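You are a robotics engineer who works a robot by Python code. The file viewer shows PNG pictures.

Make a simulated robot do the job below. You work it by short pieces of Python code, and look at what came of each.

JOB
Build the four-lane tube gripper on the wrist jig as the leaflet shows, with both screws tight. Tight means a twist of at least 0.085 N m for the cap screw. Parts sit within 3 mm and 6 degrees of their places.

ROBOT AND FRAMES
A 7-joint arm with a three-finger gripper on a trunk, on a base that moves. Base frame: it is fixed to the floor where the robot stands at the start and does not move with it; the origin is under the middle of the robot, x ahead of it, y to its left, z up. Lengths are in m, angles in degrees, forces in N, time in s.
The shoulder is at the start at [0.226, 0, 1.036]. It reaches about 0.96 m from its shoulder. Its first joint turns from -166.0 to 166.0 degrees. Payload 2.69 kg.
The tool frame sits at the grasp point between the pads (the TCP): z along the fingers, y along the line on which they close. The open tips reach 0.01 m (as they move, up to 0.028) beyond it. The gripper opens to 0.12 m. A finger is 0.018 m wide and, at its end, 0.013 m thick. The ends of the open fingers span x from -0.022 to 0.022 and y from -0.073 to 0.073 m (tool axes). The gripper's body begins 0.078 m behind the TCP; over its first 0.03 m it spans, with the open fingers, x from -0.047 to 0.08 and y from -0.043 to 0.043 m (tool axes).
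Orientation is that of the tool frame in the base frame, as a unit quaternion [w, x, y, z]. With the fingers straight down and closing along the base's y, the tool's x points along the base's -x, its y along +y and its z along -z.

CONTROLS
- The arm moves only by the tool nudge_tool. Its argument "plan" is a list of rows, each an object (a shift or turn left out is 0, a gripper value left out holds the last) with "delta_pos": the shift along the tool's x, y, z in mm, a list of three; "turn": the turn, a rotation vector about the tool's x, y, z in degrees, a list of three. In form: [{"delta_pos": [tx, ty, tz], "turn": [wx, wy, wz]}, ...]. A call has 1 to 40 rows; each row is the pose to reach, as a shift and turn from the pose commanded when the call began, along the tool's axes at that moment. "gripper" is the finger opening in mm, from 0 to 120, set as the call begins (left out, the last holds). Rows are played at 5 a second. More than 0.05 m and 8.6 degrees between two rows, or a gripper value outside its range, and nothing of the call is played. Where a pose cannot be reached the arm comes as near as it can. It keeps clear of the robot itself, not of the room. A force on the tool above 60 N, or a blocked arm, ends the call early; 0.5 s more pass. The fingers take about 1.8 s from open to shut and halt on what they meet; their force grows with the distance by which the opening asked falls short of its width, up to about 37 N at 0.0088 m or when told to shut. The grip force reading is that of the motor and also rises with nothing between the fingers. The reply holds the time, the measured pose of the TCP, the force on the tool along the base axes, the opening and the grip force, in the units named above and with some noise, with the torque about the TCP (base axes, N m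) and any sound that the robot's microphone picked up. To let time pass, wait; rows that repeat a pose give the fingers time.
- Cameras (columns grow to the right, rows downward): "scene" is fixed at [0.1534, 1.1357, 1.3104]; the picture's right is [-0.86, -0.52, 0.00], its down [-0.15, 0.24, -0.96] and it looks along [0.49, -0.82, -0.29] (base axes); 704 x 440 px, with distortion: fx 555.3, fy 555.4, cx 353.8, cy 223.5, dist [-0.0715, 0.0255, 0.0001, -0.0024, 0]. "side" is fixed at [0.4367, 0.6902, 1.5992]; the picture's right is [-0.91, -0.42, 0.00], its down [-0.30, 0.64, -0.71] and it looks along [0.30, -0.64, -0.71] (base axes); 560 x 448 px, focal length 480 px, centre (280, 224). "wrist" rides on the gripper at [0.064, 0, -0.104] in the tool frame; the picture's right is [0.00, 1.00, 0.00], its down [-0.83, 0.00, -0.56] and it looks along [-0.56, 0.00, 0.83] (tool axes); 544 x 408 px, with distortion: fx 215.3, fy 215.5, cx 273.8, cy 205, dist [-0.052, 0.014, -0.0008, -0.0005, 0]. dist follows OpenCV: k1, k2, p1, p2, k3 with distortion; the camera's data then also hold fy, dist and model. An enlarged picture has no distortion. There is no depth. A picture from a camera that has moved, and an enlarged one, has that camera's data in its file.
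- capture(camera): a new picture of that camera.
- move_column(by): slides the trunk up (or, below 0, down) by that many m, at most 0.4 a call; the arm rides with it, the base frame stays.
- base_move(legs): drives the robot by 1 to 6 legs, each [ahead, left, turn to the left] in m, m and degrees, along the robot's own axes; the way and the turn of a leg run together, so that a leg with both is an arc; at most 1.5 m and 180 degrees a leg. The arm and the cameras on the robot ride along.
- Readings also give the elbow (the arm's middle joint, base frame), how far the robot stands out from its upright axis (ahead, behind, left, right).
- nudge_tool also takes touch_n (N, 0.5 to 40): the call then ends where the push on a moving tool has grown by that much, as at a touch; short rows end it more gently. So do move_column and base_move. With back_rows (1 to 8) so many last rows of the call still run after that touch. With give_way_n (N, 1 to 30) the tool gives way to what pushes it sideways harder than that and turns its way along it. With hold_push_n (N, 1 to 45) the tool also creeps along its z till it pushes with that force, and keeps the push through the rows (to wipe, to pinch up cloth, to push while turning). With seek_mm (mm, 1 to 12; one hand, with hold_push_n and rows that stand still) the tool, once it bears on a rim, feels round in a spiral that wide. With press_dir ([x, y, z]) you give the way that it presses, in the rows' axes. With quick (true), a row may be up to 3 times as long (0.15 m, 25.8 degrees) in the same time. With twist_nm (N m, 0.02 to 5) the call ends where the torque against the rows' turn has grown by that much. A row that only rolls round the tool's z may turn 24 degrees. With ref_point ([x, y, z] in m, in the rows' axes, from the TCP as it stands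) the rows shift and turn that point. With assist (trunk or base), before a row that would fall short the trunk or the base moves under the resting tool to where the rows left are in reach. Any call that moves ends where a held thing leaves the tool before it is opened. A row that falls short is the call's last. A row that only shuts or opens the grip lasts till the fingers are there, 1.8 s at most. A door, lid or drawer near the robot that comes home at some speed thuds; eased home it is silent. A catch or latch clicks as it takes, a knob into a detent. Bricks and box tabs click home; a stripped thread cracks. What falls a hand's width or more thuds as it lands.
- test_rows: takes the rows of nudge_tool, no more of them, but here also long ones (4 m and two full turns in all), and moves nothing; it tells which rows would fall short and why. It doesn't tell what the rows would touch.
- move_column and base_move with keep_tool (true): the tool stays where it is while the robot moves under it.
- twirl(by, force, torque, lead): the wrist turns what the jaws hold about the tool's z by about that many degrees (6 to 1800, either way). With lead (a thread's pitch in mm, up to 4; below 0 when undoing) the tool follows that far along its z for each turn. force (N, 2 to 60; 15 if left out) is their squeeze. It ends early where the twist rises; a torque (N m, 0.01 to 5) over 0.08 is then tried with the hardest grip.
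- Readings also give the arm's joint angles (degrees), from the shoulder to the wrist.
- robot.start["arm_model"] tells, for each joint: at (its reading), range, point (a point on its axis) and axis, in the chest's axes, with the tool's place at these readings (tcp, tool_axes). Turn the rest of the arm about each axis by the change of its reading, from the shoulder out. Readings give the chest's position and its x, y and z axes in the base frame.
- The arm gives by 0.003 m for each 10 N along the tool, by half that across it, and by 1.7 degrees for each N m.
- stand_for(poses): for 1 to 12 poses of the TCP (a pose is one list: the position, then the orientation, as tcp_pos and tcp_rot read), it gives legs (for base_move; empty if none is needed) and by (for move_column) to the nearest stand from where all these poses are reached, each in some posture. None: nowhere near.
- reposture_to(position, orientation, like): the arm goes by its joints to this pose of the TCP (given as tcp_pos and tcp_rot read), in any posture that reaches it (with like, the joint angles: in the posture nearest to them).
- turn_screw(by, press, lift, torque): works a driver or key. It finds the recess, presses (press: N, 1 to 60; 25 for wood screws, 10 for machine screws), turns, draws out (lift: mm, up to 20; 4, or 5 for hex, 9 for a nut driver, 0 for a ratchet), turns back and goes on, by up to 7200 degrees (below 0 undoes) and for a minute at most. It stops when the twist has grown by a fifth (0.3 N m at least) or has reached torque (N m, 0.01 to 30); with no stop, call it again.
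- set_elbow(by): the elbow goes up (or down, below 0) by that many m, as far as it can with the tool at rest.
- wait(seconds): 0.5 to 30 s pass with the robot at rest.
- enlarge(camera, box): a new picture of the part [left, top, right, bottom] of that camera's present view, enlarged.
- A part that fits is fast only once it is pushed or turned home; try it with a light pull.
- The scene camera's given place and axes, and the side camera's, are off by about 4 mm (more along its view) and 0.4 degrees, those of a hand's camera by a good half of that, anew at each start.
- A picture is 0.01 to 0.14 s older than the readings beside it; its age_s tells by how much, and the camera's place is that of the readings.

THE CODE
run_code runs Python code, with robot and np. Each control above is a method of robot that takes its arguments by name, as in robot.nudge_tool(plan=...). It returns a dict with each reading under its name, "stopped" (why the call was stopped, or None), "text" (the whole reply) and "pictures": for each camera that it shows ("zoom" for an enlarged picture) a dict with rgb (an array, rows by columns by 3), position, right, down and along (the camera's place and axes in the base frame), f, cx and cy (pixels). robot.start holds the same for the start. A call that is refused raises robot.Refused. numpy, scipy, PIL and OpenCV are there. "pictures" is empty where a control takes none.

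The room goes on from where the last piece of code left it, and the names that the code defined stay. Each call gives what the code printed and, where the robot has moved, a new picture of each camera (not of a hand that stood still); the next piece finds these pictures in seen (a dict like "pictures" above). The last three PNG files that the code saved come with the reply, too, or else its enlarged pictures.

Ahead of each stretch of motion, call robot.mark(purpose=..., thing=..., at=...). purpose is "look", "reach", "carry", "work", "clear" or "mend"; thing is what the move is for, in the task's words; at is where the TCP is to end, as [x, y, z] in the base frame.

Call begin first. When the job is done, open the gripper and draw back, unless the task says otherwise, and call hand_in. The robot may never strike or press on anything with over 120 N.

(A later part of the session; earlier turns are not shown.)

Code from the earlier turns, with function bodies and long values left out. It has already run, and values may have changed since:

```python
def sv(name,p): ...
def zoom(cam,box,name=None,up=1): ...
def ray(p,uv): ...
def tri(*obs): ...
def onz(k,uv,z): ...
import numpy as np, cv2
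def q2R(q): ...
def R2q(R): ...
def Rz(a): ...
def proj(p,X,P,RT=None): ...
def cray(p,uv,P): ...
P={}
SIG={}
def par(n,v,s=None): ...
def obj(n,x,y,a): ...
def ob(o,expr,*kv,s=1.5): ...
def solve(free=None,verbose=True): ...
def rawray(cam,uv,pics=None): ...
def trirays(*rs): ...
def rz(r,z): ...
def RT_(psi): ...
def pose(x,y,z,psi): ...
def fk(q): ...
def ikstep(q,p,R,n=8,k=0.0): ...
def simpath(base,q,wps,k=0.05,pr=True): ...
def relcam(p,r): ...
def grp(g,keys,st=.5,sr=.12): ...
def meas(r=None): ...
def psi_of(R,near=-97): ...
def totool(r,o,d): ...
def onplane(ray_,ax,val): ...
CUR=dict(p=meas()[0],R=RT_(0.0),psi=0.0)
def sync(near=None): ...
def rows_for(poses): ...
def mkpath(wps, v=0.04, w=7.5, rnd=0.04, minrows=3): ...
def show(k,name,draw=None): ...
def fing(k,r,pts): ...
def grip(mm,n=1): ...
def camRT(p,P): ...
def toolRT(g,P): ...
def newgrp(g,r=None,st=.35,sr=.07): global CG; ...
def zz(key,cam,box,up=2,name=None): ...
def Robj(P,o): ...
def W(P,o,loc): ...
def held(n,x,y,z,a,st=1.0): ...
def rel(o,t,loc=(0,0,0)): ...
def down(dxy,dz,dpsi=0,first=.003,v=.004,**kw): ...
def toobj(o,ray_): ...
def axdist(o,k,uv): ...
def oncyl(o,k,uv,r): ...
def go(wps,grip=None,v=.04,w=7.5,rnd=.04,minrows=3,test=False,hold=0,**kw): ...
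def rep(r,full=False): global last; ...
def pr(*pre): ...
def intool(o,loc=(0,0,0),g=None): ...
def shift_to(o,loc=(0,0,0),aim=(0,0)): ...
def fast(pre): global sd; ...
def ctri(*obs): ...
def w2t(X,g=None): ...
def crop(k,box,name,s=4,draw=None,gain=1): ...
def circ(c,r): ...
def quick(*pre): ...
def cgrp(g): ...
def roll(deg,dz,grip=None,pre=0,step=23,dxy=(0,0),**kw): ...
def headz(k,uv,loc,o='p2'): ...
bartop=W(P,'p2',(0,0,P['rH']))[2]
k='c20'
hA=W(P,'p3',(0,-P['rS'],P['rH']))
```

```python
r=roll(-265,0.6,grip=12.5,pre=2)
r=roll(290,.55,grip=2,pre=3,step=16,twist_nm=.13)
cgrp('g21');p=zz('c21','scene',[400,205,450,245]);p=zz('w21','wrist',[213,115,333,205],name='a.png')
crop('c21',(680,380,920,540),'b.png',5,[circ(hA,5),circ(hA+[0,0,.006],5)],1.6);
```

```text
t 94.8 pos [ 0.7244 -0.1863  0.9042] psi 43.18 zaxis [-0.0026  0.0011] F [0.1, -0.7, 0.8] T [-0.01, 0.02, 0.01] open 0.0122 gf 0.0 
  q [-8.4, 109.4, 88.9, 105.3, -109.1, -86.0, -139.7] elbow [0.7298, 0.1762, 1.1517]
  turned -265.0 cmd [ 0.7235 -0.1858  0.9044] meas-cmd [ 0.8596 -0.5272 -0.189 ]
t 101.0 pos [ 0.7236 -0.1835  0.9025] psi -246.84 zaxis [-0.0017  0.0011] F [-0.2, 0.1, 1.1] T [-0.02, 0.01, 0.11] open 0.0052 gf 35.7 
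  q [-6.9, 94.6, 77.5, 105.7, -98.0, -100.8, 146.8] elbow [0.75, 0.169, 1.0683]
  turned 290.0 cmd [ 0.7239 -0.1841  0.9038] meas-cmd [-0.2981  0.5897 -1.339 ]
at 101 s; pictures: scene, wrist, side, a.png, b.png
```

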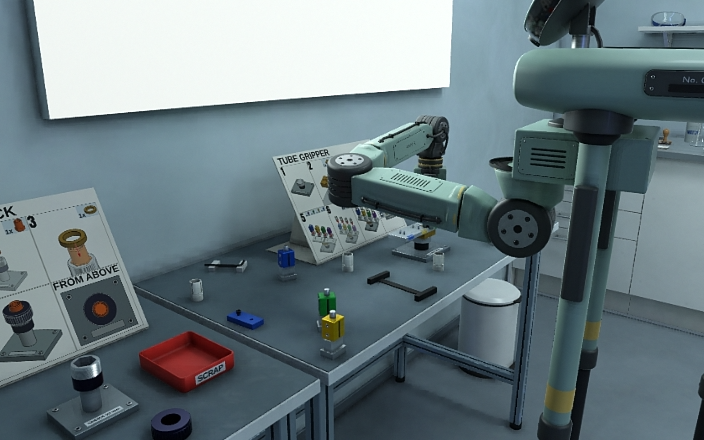

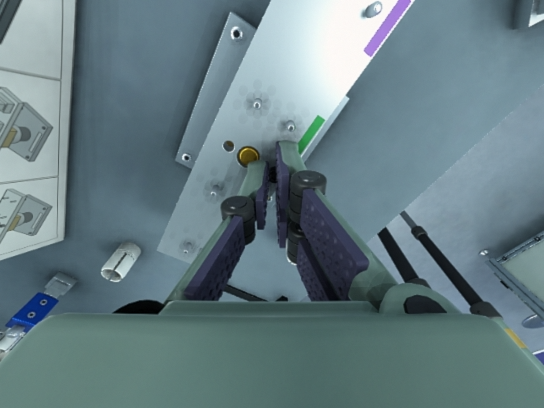

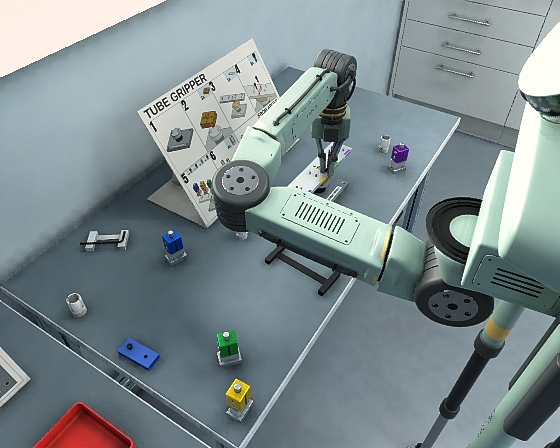

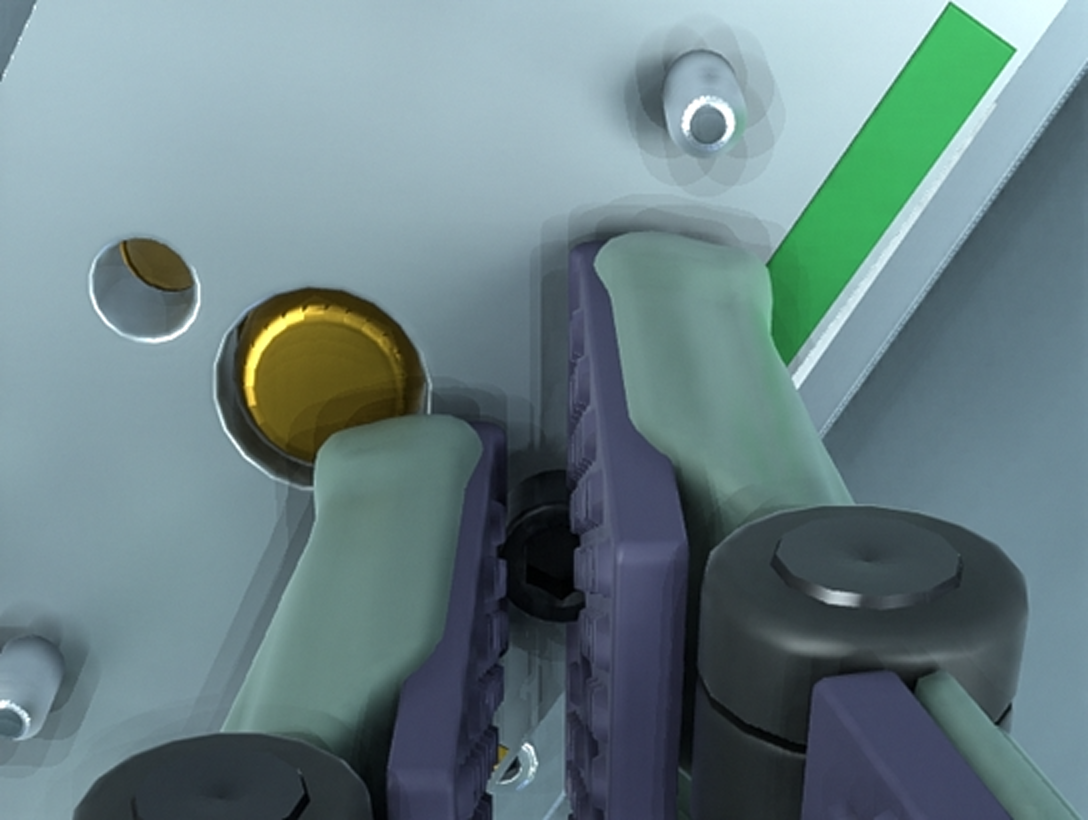

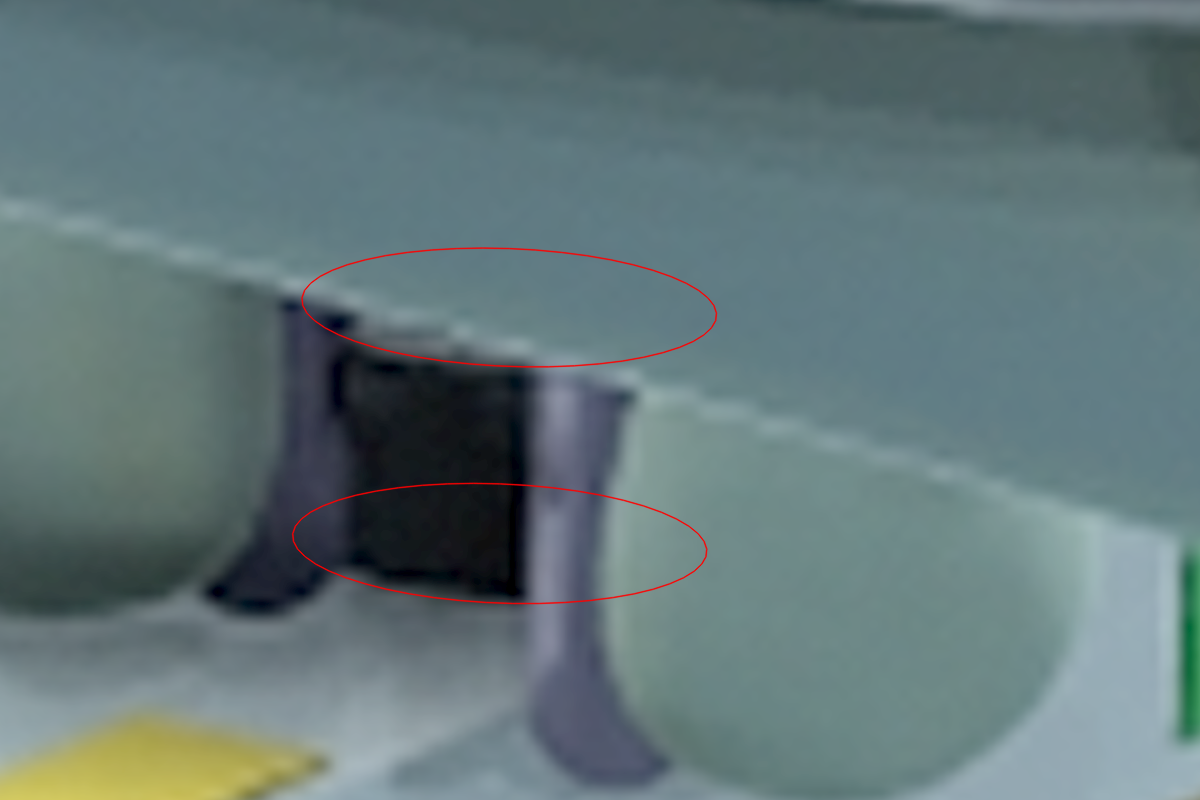

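```python
r=roll(14,0,step=3,twist_nm=.05)
p=zz('w22','wrist',[213,115,333,205],name='a.png')
```

```text
t 103.9 pos [ 0.7236 -0.186   0.9029] psi -259.86 zaxis [-0.0015  0.0013] F [-0.5, 1.0, 0.7] T [0.01, -0.02, -0.01] open 0.0052 gf 35.6 
  q [-6.6, 93.5, 76.7, 105.6, -97.1, -101.9, 159.7] elbow [0.7498, 0.1646, 1.0591]
  >> stopped in row 6: the torque grew by the amount asked; the commanded pose is now the measured one
  turned 12.9 cmd [ 0.724  -0.1844  0.9038] meas-cmd [-0.3939 -1.5883 -0.939 ]
at 104 s; pictures: scene, wrist, side, a.png
```

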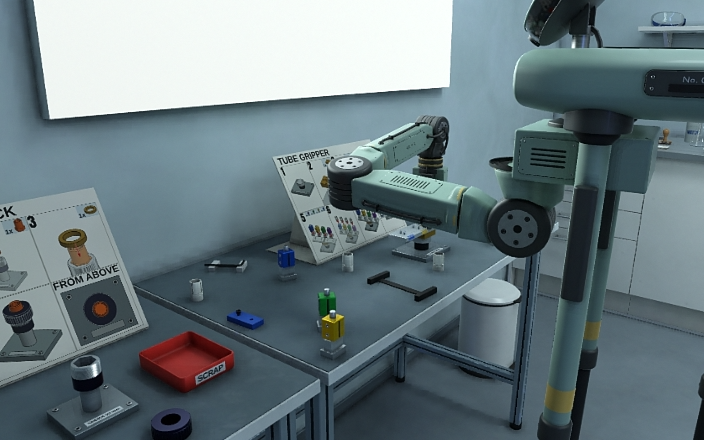

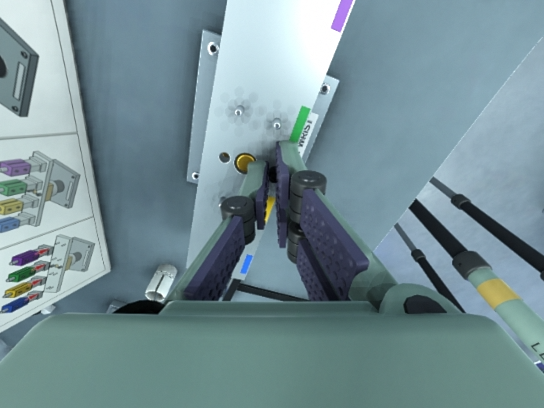

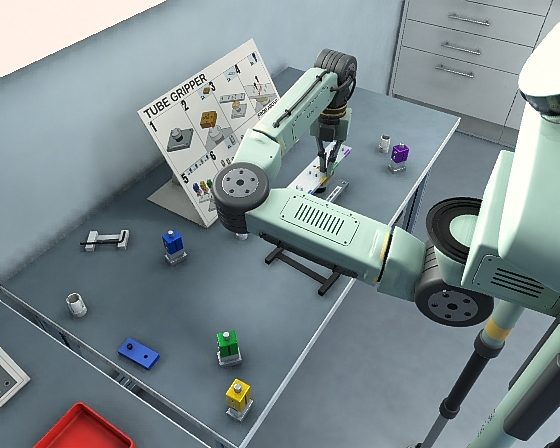

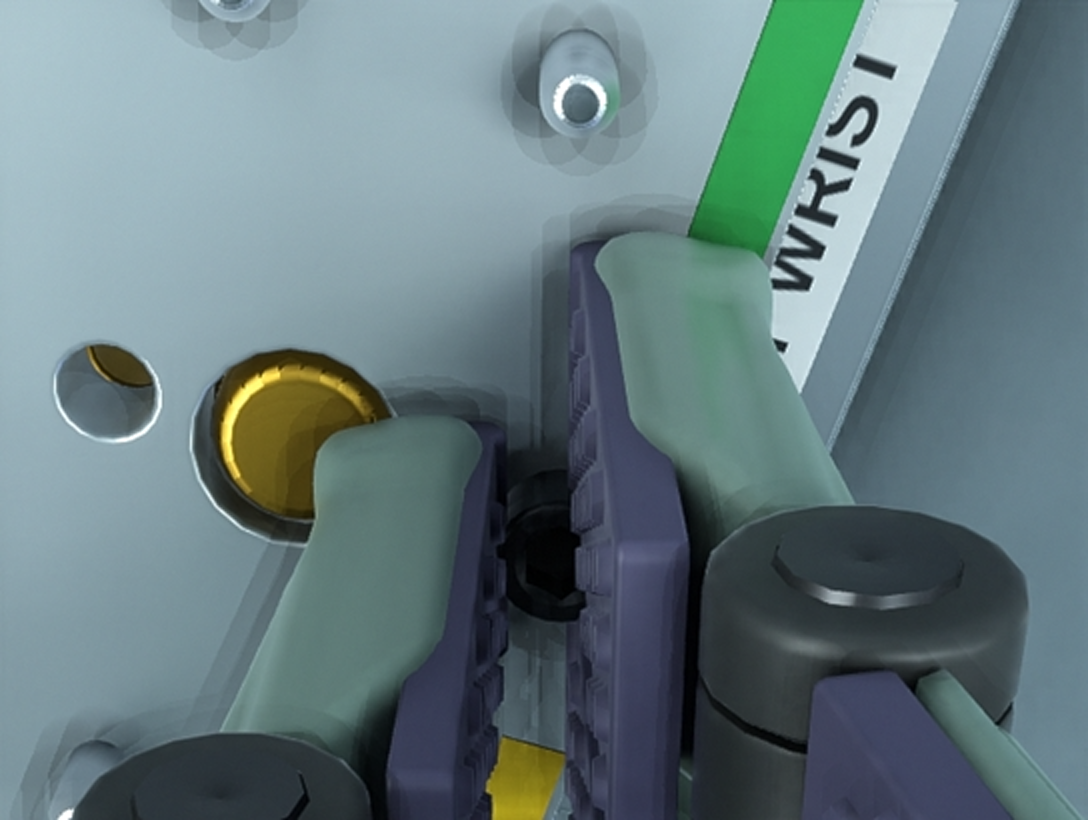

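```python
r=roll(8,0,step=2,twist_nm=.14)
p=zz('w23','wrist',[213,115,333,205],name='a.png')
```

```text
t 105.0 pos [ 0.7236 -0.186   0.9029] psi -261.97 zaxis [-0.0002  0.0028] F [-0.8, -2.0, 0.2] T [0.01, 0.02, -0.03] open 0.0052 gf 36.1 
  q [-6.5, 93.2, 76.5, 105.6, -96.9, -102.2, 161.7] elbow [0.7504, 0.163, 1.06]
  >> stopped in row 4: the torque grew by the amount asked; the commanded pose is now the measured one
  turned 2.1 cmd [ 0.724  -0.1845  0.9038] meas-cmd [-0.4027 -1.5336 -0.939 ]
at 105 s; pictures: scene, wrist, side, a.png
```

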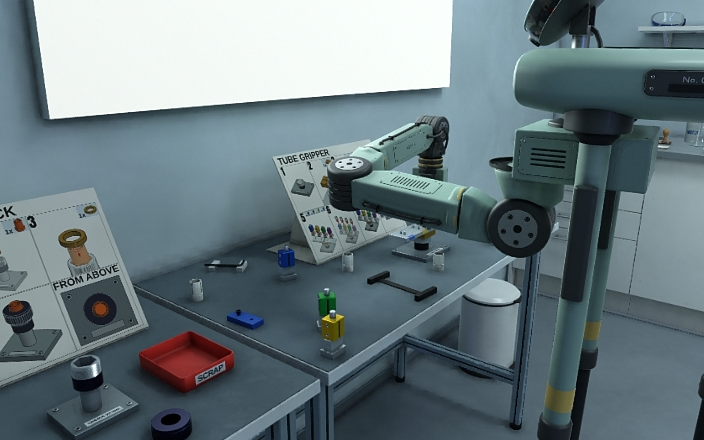

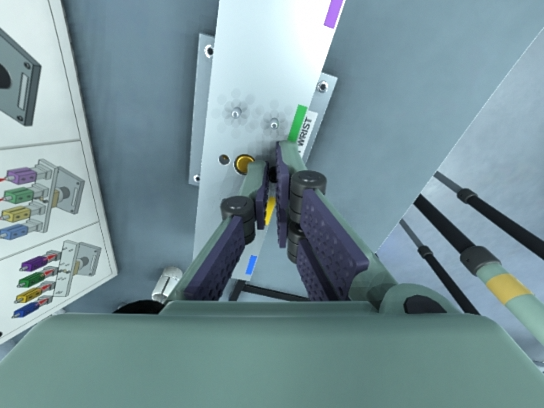

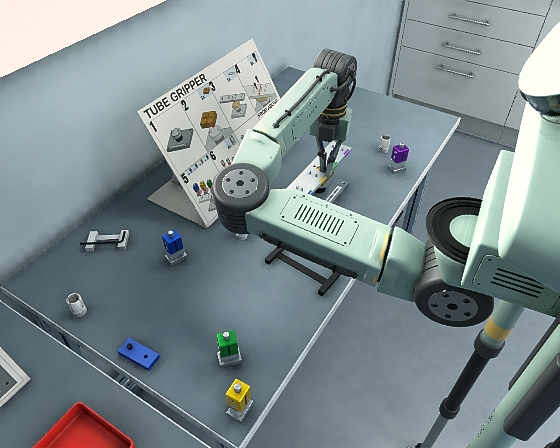

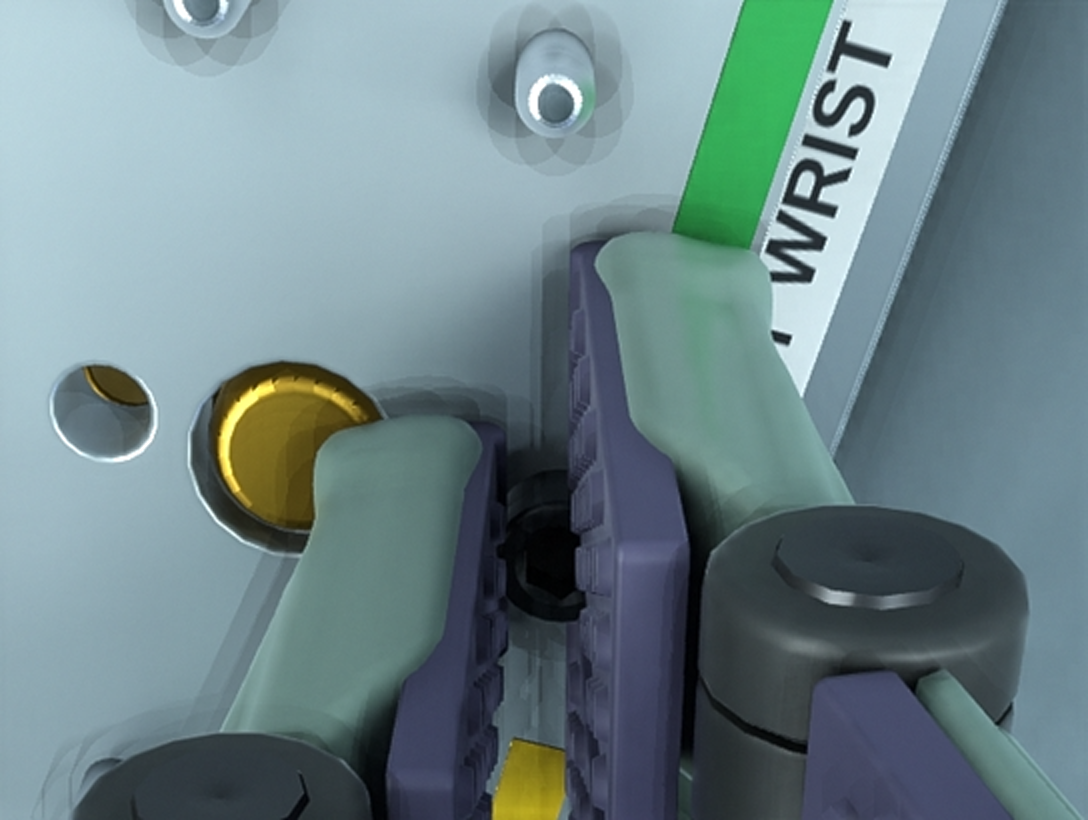

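```python
CUR.update(p=np.array([.7236,-.1852,.9029]),R=meas()[1],psi=psi_of(meas()[1],-262))
robot.mark(purpose='clear',thing='first cap screw',at=[.7236,-.1852,0.95])
r=grip(14)
s2=W(P,'hold',(-P['hS'],0,P['hZ']));t2_=s2-RT_(-97)@np.array([0,.0014,0])
robot.mark(purpose='reach',thing='second cap screw',at=[t2_[0],t2_[1],0.842])
wps=[(CUR['p'][0],CUR['p'][1],.965,CUR['psi']),(t2_[0]-.01,t2_[1]-.025,.945,-100),(t2_[0],t2_[1],.862,-97)]
r=go(wps,rnd=.04,w=8.1)
cgrp('g24')
p=zz('w24','wrist',[195,100,335,205],name='a.png')
p=zz('s24','side',[272,133,365,207.4],name='b.png')
p=zz('c24','scene',[365,195,482,268],name='c.png')
```

```text
t 105.5 pos [ 0.7227 -0.1838  0.9033] psi -261.97 zaxis [0.0013 0.0015] F [0.5, 0.1, 1.8] T [-0.02, -0.01, 0.02] open 0.0134 gf 0.0 
  q [-6.5, 93.3, 76.4, 105.6, -96.9, -102.2, 161.7] elbow [0.7504, 0.163, 1.06]
  >> mean force: [0.7, -0.16, 1.09]
t 111.2 pos [0.8838 0.3828 0.8602] psi -97.13 zaxis [-0.0002 -0.0028] F [0.9, 0.5, 0.0] T [0.0, 0.02, 0.01] open 0.0141 gf 0.0 
  q [-71.4, 99.8, 89.7, 93.2, -100.0, -89.7, 75.4] elbow [0.535, 0.4858, 1.0914]
  rows 26 cmd [0.884  0.3828 0.862 ] -97.0 meas-cmd mm [-0.1665  0.0349 -1.8   ]
at 111 s; pictures: scene, wrist, side, a.png, b.png, c.png
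```

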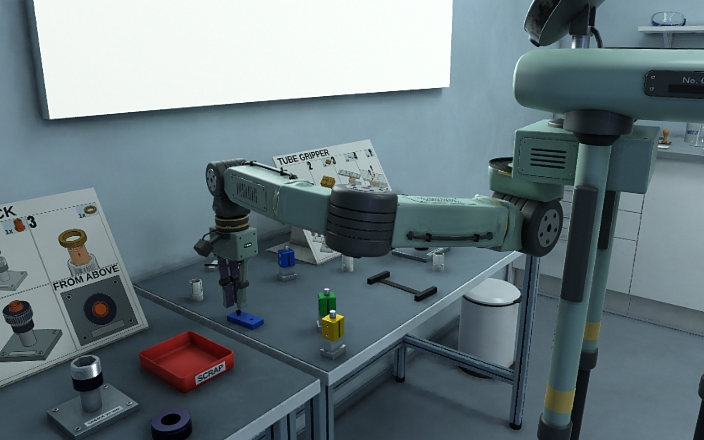

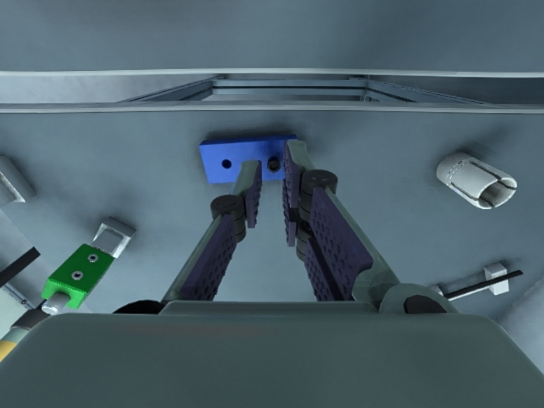

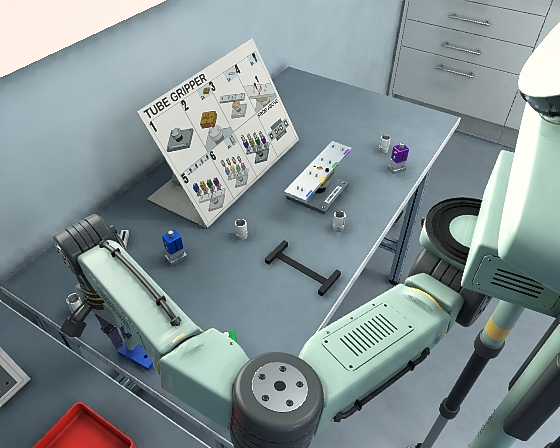

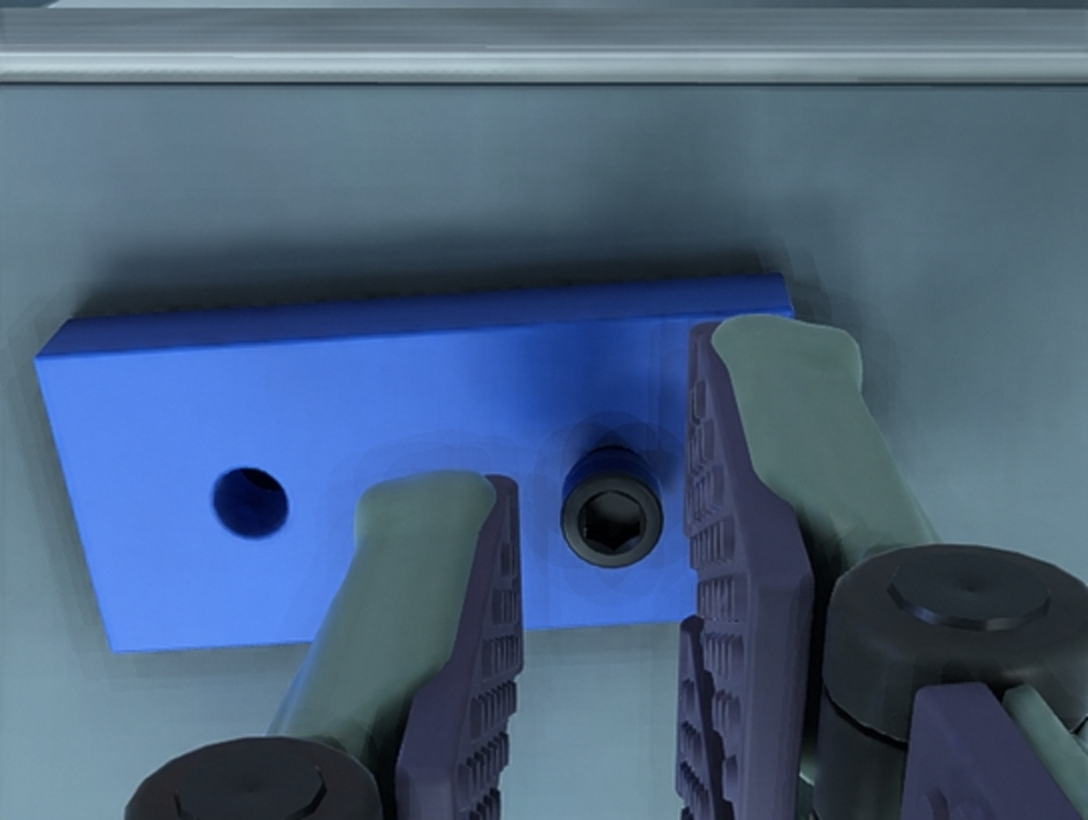

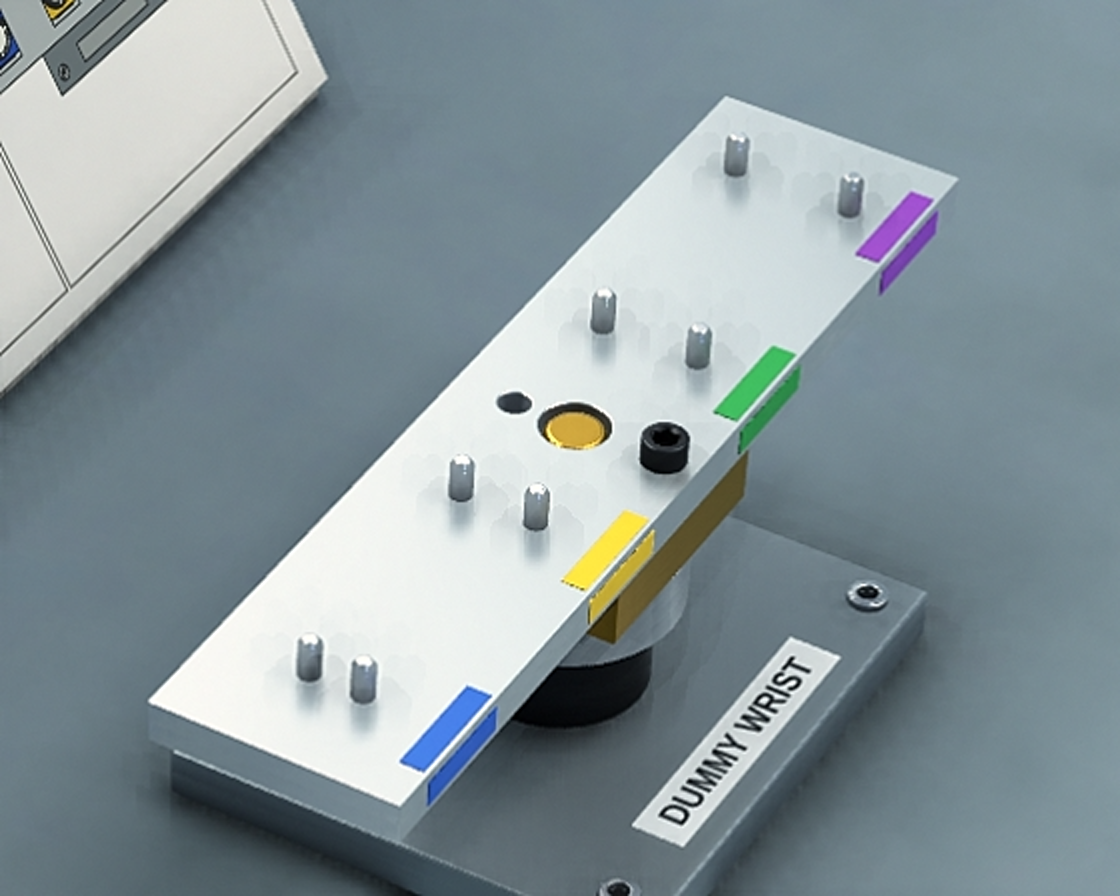

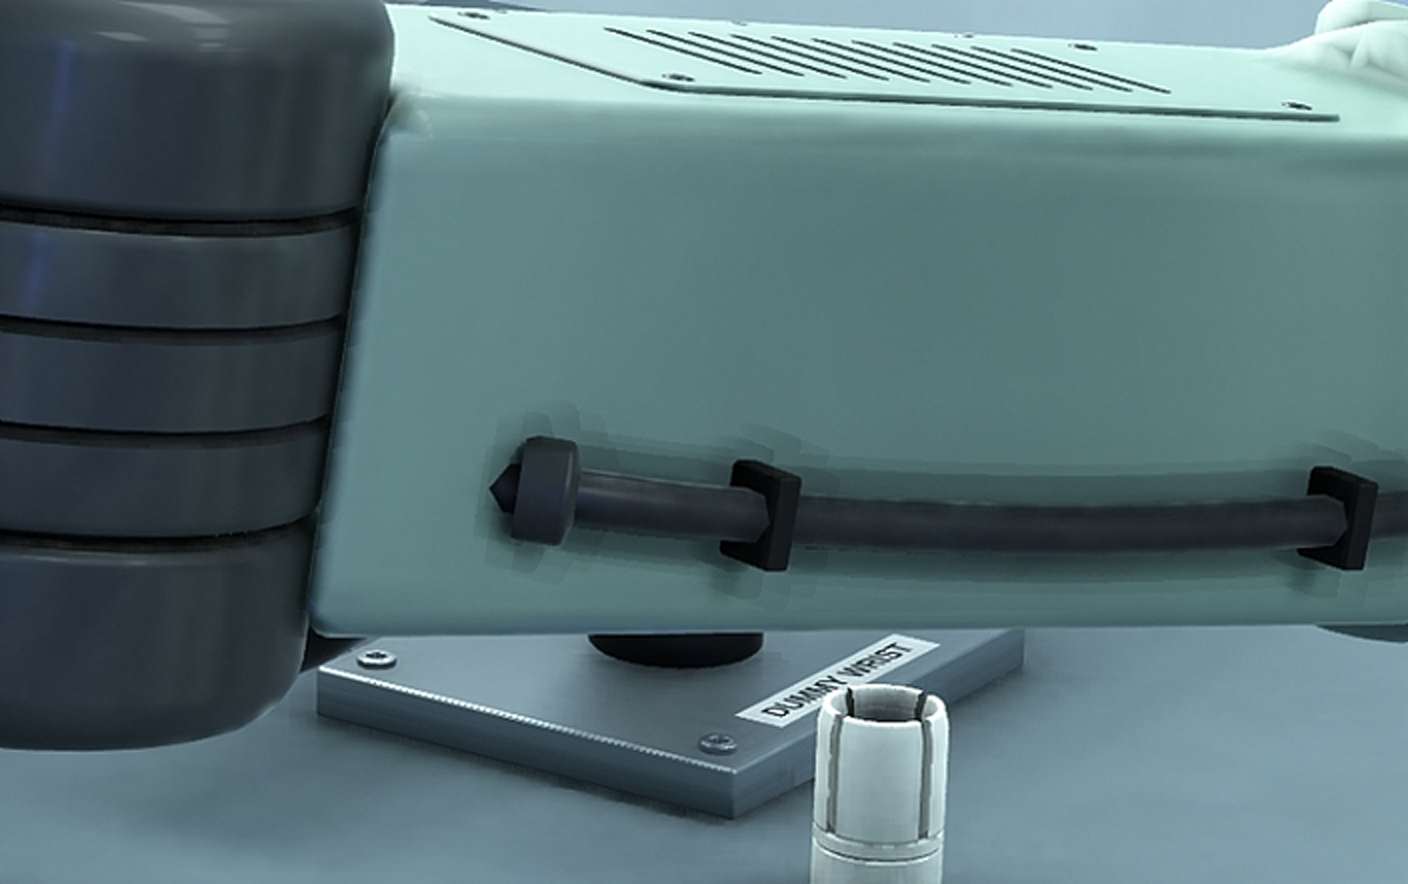

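```python
k='w24'
ob('hold','(-hS,0,hZ)',(k,(611.5,520)));ob('hold','(hL,-hW,hH)',(k,(36,357)));ob('hold','(hL,hW,hH)',(k,(112,653)));ob('hold','(hS,0,hH)',(k,(250.5,503)))
quick('g24_');print(intool('hold',(-P['hS'],0,P['hZ'])))
obj('p4',741.3,-187.2,-97);par('p4_z',52);SIG['p4_z']=(P['pr_z'],.05)
k='s24'
ob('p4','(-rL,rW,rH)',(k,(148,703)));ob('p4','(-rL,-rW,rH)',(k,(403,807)));ob('p4','(rL,rW,rH)',(k,(726,96)));ob('p4','(rL,-rW,rH)',(k,(959,179)));ob('p4','(0,rS2,rH)',(k,(514.5,402.5)))
quick('p4_')
```

```text
rms 0.7557774886876721
g24_t0=0.38(0.17)  g24_r0=0.10(0.16)  g24_t1=1.02(0.23)  g24_r1=-0.12(0.15)  g24_t2=-0.80(0.42)  g24_r2=-0.15(0.14)
(array([-1.1348,  1.0775, 39.7381]), np.float64(-97.15074564661434))
rms 0.5504039041645354
p4_x=741.11(0.16)  p4_y=-187.11(0.23)  p4_a=-97.00(0.08)  p4_z=51.95(0.05)
at 111 s; pictures: none, as the robot has not moved
```

```python
d=shift_to('hold',(-P['hS'],0,P['hZ']),aim=(-.5,1.4))
x,y=CUR['p'][:2]+d
r=go([(x,y,.856,-97),(x,y,.8428,-97)],v=.012,rnd=.004)
r=grip(3.5)
hB=W(P,'p4',(0,P['rS2'],P['rH']))
tB=hB-RT_(-97)@np.array([-.0006,.0014,0])+np.array([.0006,-.0006,0])
robot.mark(purpose='carry',thing='second cap screw',at=[tB[0],tB[1],0.907])
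r=go([(x,y,.864,-97)],v=.012)
r=go([(x-.005,y-.01,.955,-97),(tB[0],tB[1],.955,-97),(tB[0],tB[1],.9235,-97)],rnd=.06)
cgrp('g25')
p=zz('w25','wrist',[190,95,330,200],name='a.png')
p=zz('c25','scene',[365,180,482,253],name='b.png')
p=zz('s25','side',[272,120,365,194.4],name='c.png')
```

```text
t 112.7 pos [0.8834 0.3822 0.8411] psi -97.13 zaxis [-0.0015 -0.0013] F [0.0, -0.4, 0.0] T [-0.03, -0.02, 0.01] open 0.0141 gf 0.0 
  q [-71.4, 98.9, 91.6, 93.8, -99.0, -87.9, 75.1] elbow [0.5371, 0.4887, 1.0851]
  rows 5 cmd [0.8836 0.3822 0.8428] -97.0 meas-cmd mm [-0.1676  0.0246 -1.7   ]
t 113.4 pos [0.8834 0.3822 0.8414] psi -97.13 zaxis [-0.0002 -0.0028] F [0.8, -0.4, 0.5] T [0.04, 0.02, -0.01] open 0.0072 gf 17.6 
  q [-71.4, 99.0, 91.6, 93.8, -99.0, -87.9, 75.1] elbow [0.5371, 0.4887, 1.0851]
  >> mean force: [0.32, 0.24, 0.29]
t 114.7 pos [0.8836 0.383  0.863 ] psi -97.13 zaxis [-0.0002 -0.0028] F [0.4, -0.1, 0.6] T [0.01, 0.01, -0.01] open 0.0069 gf 30.0 
  q [-71.4, 100.1, 89.7, 93.3, -100.3, -89.7, 75.3] elbow [0.537, 0.4851, 1.0937]
  rows 5 cmd [0.8836 0.3822 0.864 ] -97.0 meas-cmd mm [ 0.0324  0.8246 -1.    ]
t 119.1 pos [ 0.754  -0.1889  0.9212] psi -97.13 zaxis [-0.0028  0.0002] F [0.2, 0.1, -0.3] T [-0.01, 0.0, 0.0] open 0.0069 gf 30.4 
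  q [-7.9, 107.0, 85.3, 99.3, -107.6, -91.6, 4.8] elbow [0.7364, 0.1756, 1.1363]
  rows 20 cmd [ 0.7543 -0.1887  0.9235] -97.0 meas-cmd mm [-0.2884 -0.25   -2.3   ]
at 119 s; pictures: scene, wrist, side, a.png, b.png, c.png
```

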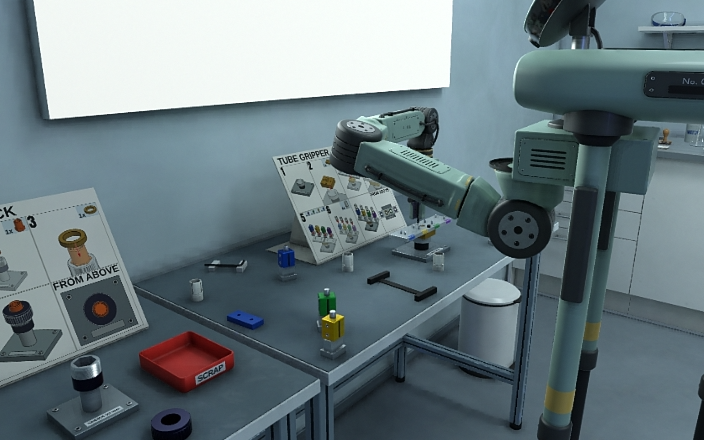

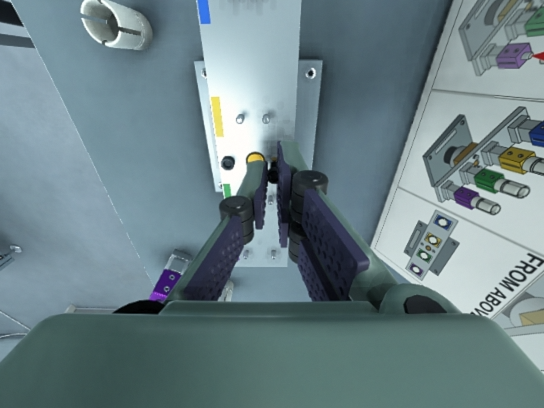

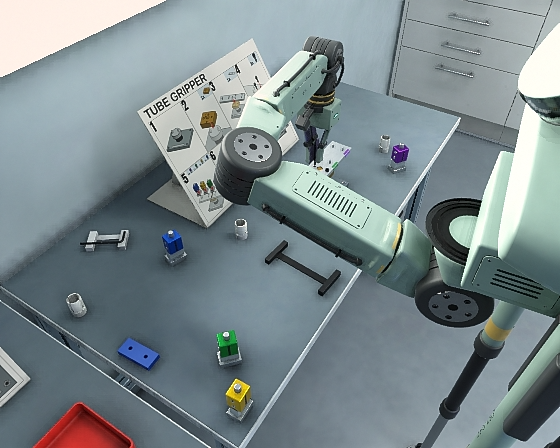

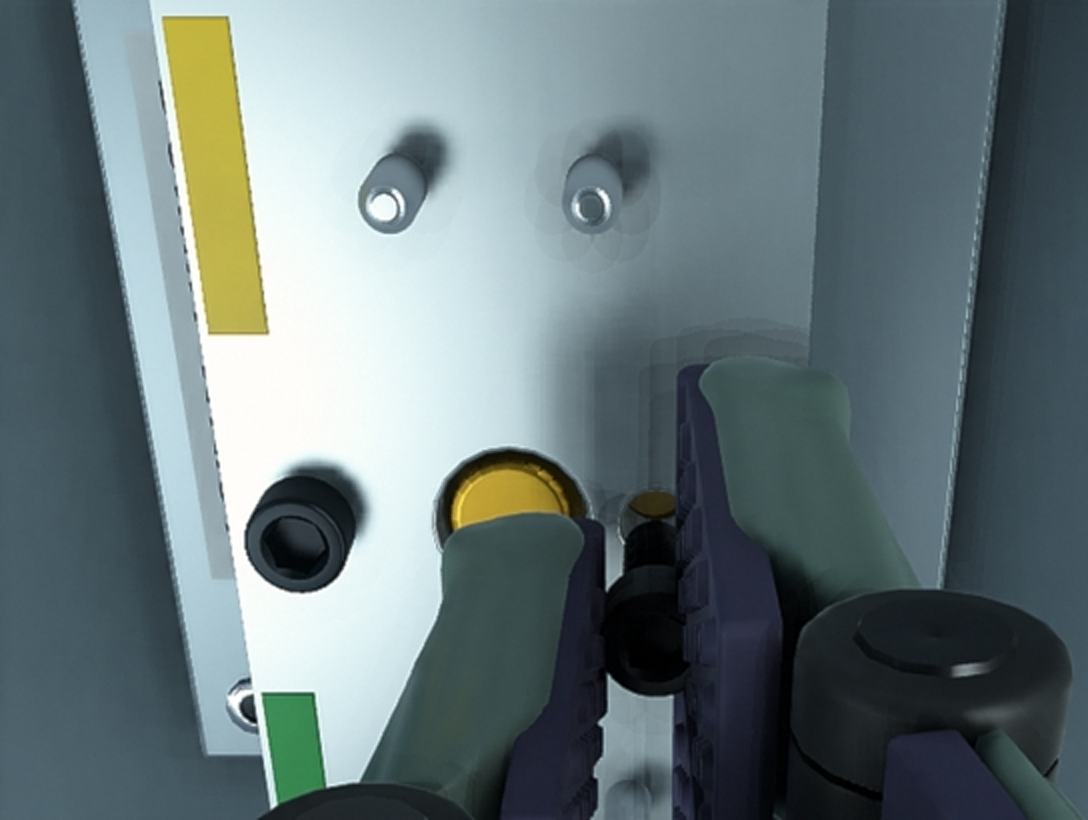

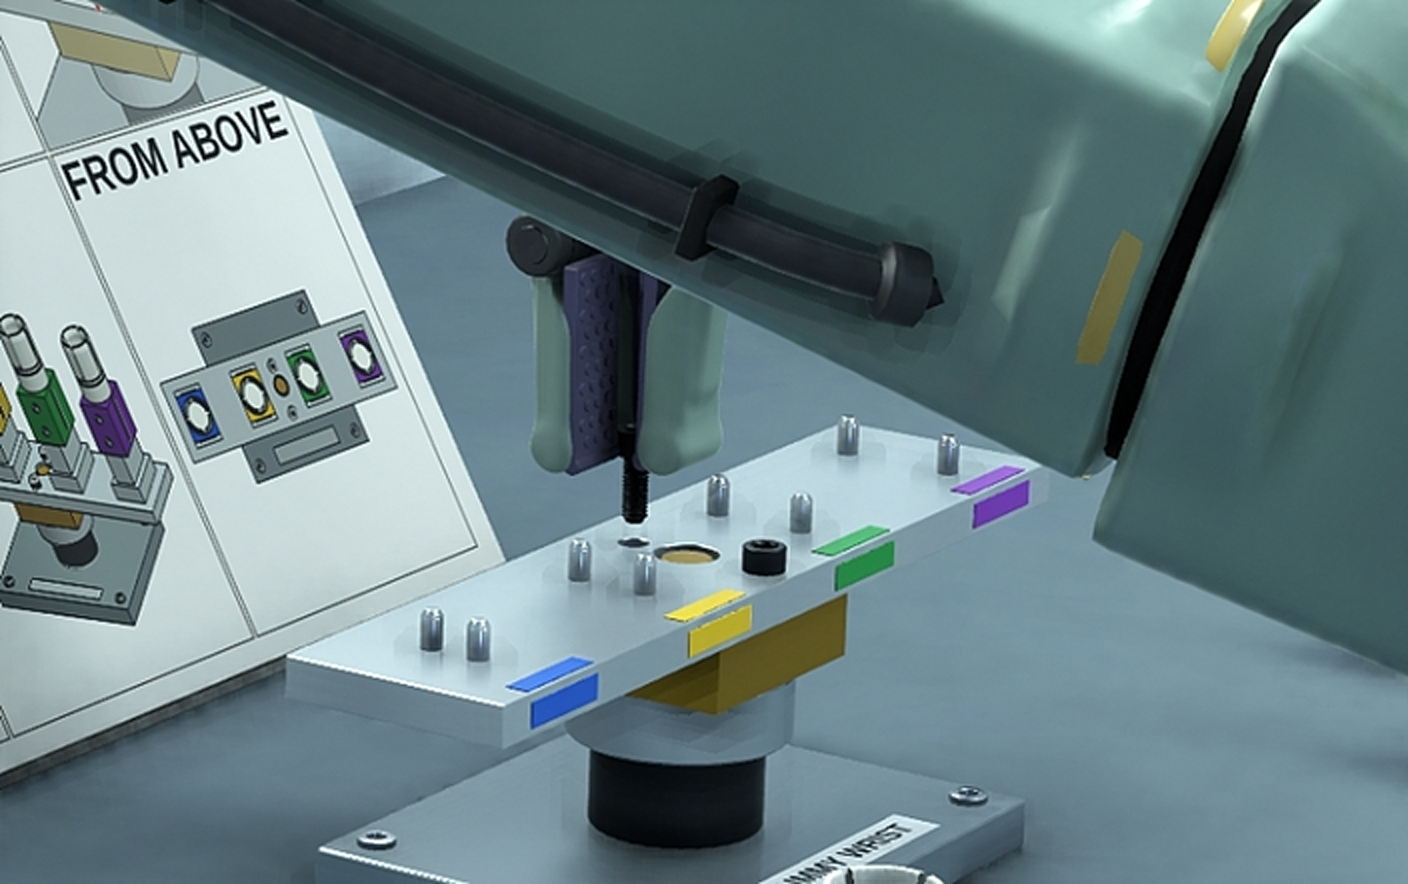

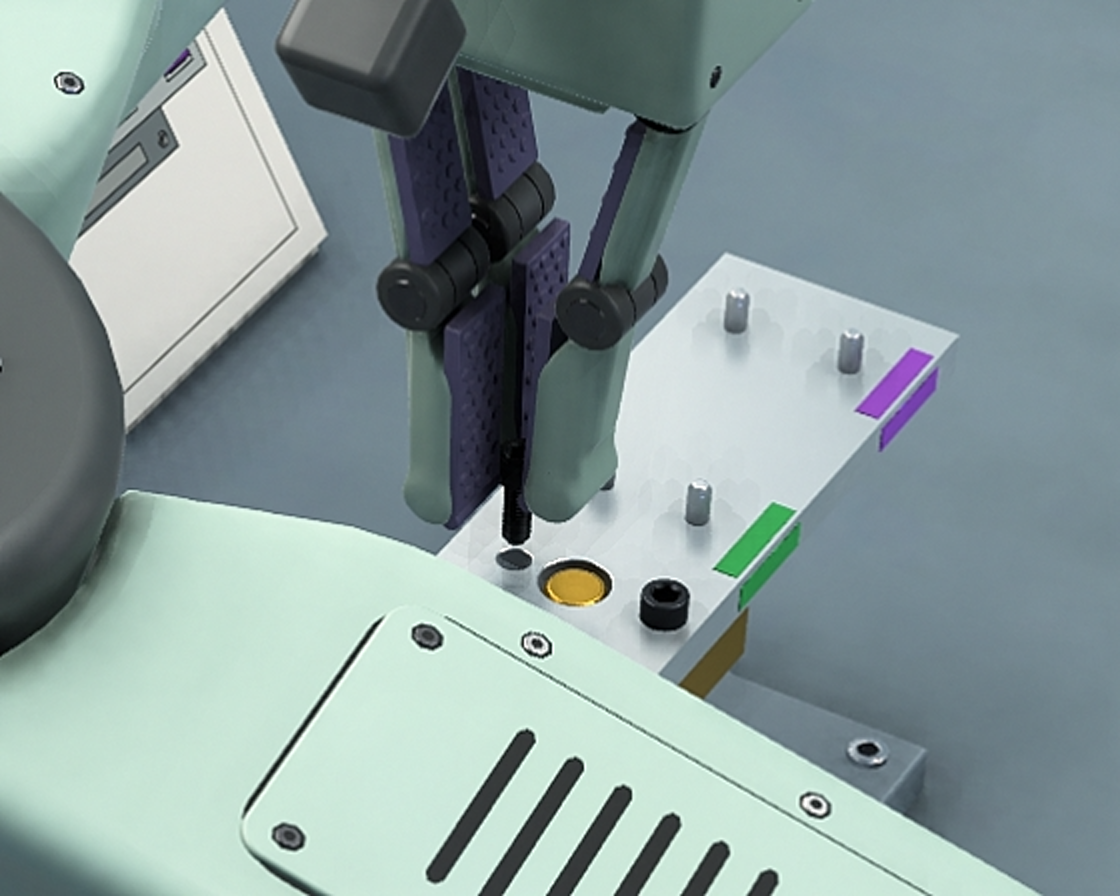

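```python
k='w25'
ob('p4','(lx1,-ly1,rH+rP)',(k,(383,205)));ob('p4','(lx1,ly1,rH+rP)',(k,(590,206)));ob('jig','(jL,-jW,jH)',(k,(203,755)),s=2.5)
ob('p4','(0,-rS,rH+6)',(k,(296,546)),s=3)
k='c25'
ob('p4','(-rL,rW,rH)',(k,(286,656)));ob('p4','(-rL,-rW,rH)',(k,(504,706)));ob('p4','(0,rS2,rH)',(k,(633.5,541.5)))
quick('p4_','g25_')
hB=W(P,'p4',(0,P['rS2'],P['rH']))
tip=ctri(('c25',(635,520)),('s25',(516,538)),('w25',(654,544)));print((tip-hB)*1e3,w2t(tip))
dr=[circ(hB,3.4),circ(tip+[0,0,.001],2.8)]
crop('w25',(580,460,760,700),'a.png',4,dr,1.6)
sv('b.png',np.hstack([crop('c25',(585,420,685,570),None,6,dr,1.6),crop('s25',(465,430,565,580),None,6,dr,1.6)]))
```

```text
rms 0.5114218815449249
p4_x=741.20(0.13)  p4_y=-187.15(0.19)  p4_a=-97.03(0.07)  p4_z=51.95(0.05)  g25_t0=-0.47(0.20)  g25_r0=0.01(0.13)  g25_t1=0.48(0.25)  g25_r1=0.01(0.13)  g25_t2=-0.33(0.50)  g25_r2=-0.01(0.12)
[-0.0357 -0.0849  5.4532] [-0.6313  1.3312 42.3574]
at 119 s; pictures: a.png, b.png
```

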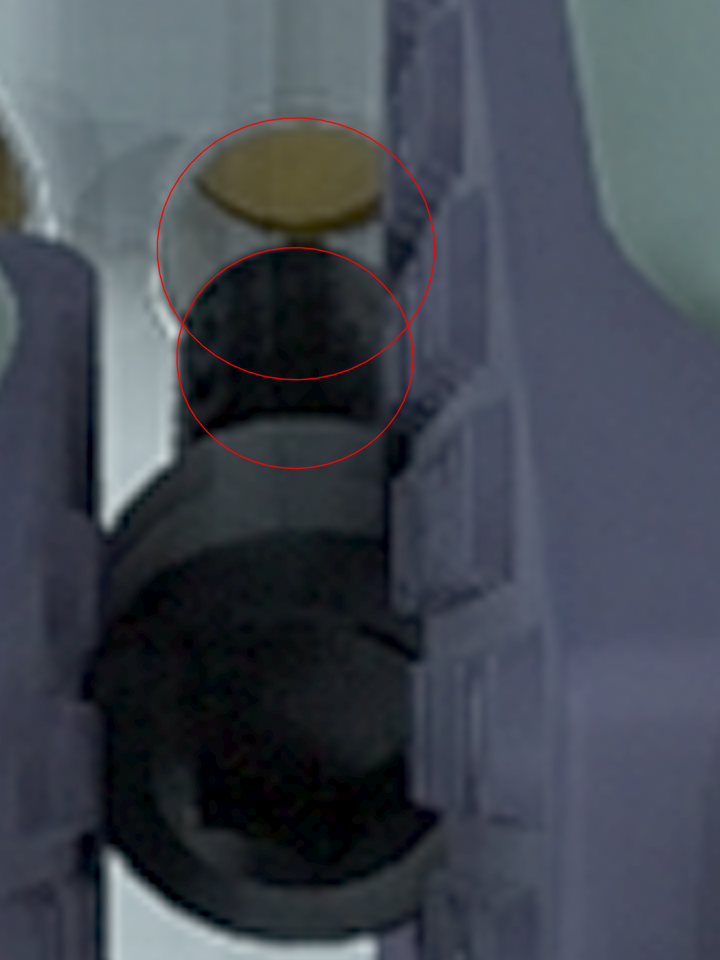

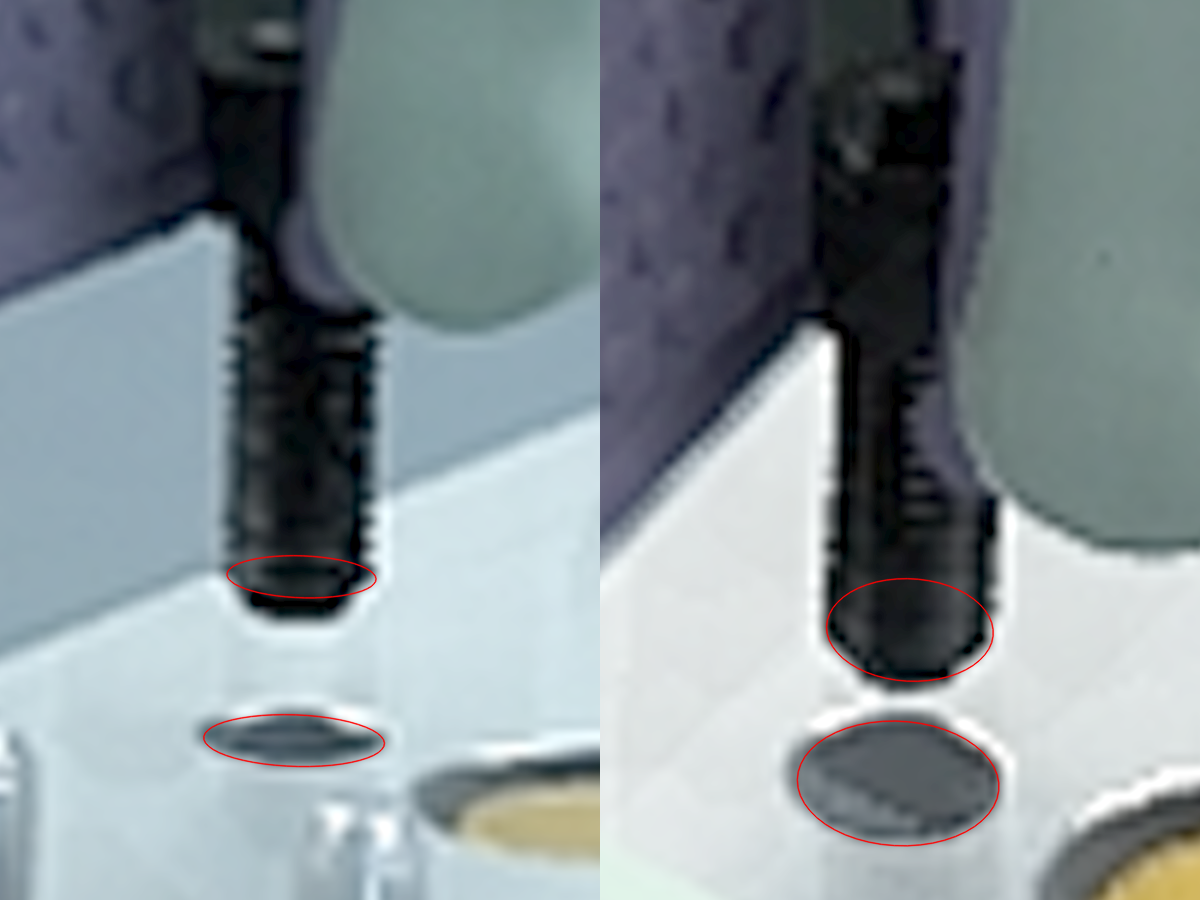

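```python
z0=meas()[0][2];zc=CUR['p'][2]
r=down((0,0),.0195,first=.0015,v=.003,touch_n=4)
tr=(z0-meas()[0][2])*1e3;print('travel',tr)
if r['stopped'] and 13.5<tr<18:
    CUR['p'][2]=zc-.0161;ZT=CUR['p'][2]
    robot.mark(purpose='work',thing='second cap screw',at=[CUR['p'][0],CUR['p'][1],0.903])
    p=zz('c26','scene',[400,205,450,245])
    r=roll(125,.9,step=18,twist_nm=.08)
    r=roll(-265,-.5,grip=12,pre=2)
    cgrp('g27');p=zz('w27','wrist',[190,100,350,220],name='a.png');p=zz('c27','scene',[400,205,450,245])
    sv('b.png',np.hstack([crop('c26',(460,330,620,480),None,4,None,1.5),crop('c27',(460,330,620,480),None,4,None,1.5)]))
```

```text
t 121.7 pos [ 0.754  -0.1882  0.9058] psi -97.13 zaxis [-0.0002 -0.0028] F [0.5, 0.4, 0.7] T [0.05, -0.01, -0.02] open 0.0069 gf 29.7 
  q [-8.0, 105.8, 86.9, 100.4, -106.2, -89.9, 4.4] elbow [0.7376, 0.1741, 1.1337]
  >> stopped in row 10: the force on the tool changed by as much as was asked; the commanded pose now lies on the row's line, as far along as the tool got
  rows 10 cmd [ 0.7543 -0.1887  0.9058] -97.0 meas-cmd mm [-0.2884  0.45    0.0033]
travel 15.39999999999997
t 123.7 pos [ 0.7554 -0.1865  0.9048] psi -222.20 zaxis [-0.0007 -0.0019] F [0.7, -1.9, 2.8] T [0.02, 0.03, 0.01] open 0.0069 gf 30.4 
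  q [-7.2, 97.9, 80.2, 99.9, -99.7, -98.0, 128.1] elbow [0.749, 0.17, 1.0836]
  turned 125.0 cmd [ 0.7568 -0.1877  0.9065] meas-cmd [-1.3809  1.2181 -1.7   ]
t 127.3 pos [ 0.7563 -0.1887  0.9053] psi 43.18 zaxis [-0.0007  0.0019] F [0.1, -0.3, -0.2] T [-0.01, -0.01, -0.01] open 0.0122 gf 0.1 
  q [-7.8, 108.5, 89.5, 99.8, -108.4, -87.5, -134.9] elbow [0.7325, 0.1702, 1.145]
  turned -265.0 cmd [ 0.7568 -0.1899  0.907 ] meas-cmd [-0.5002  1.2299 -1.7   ]
at 127 s; pictures: scene, wrist, side, a.png, b.png
```

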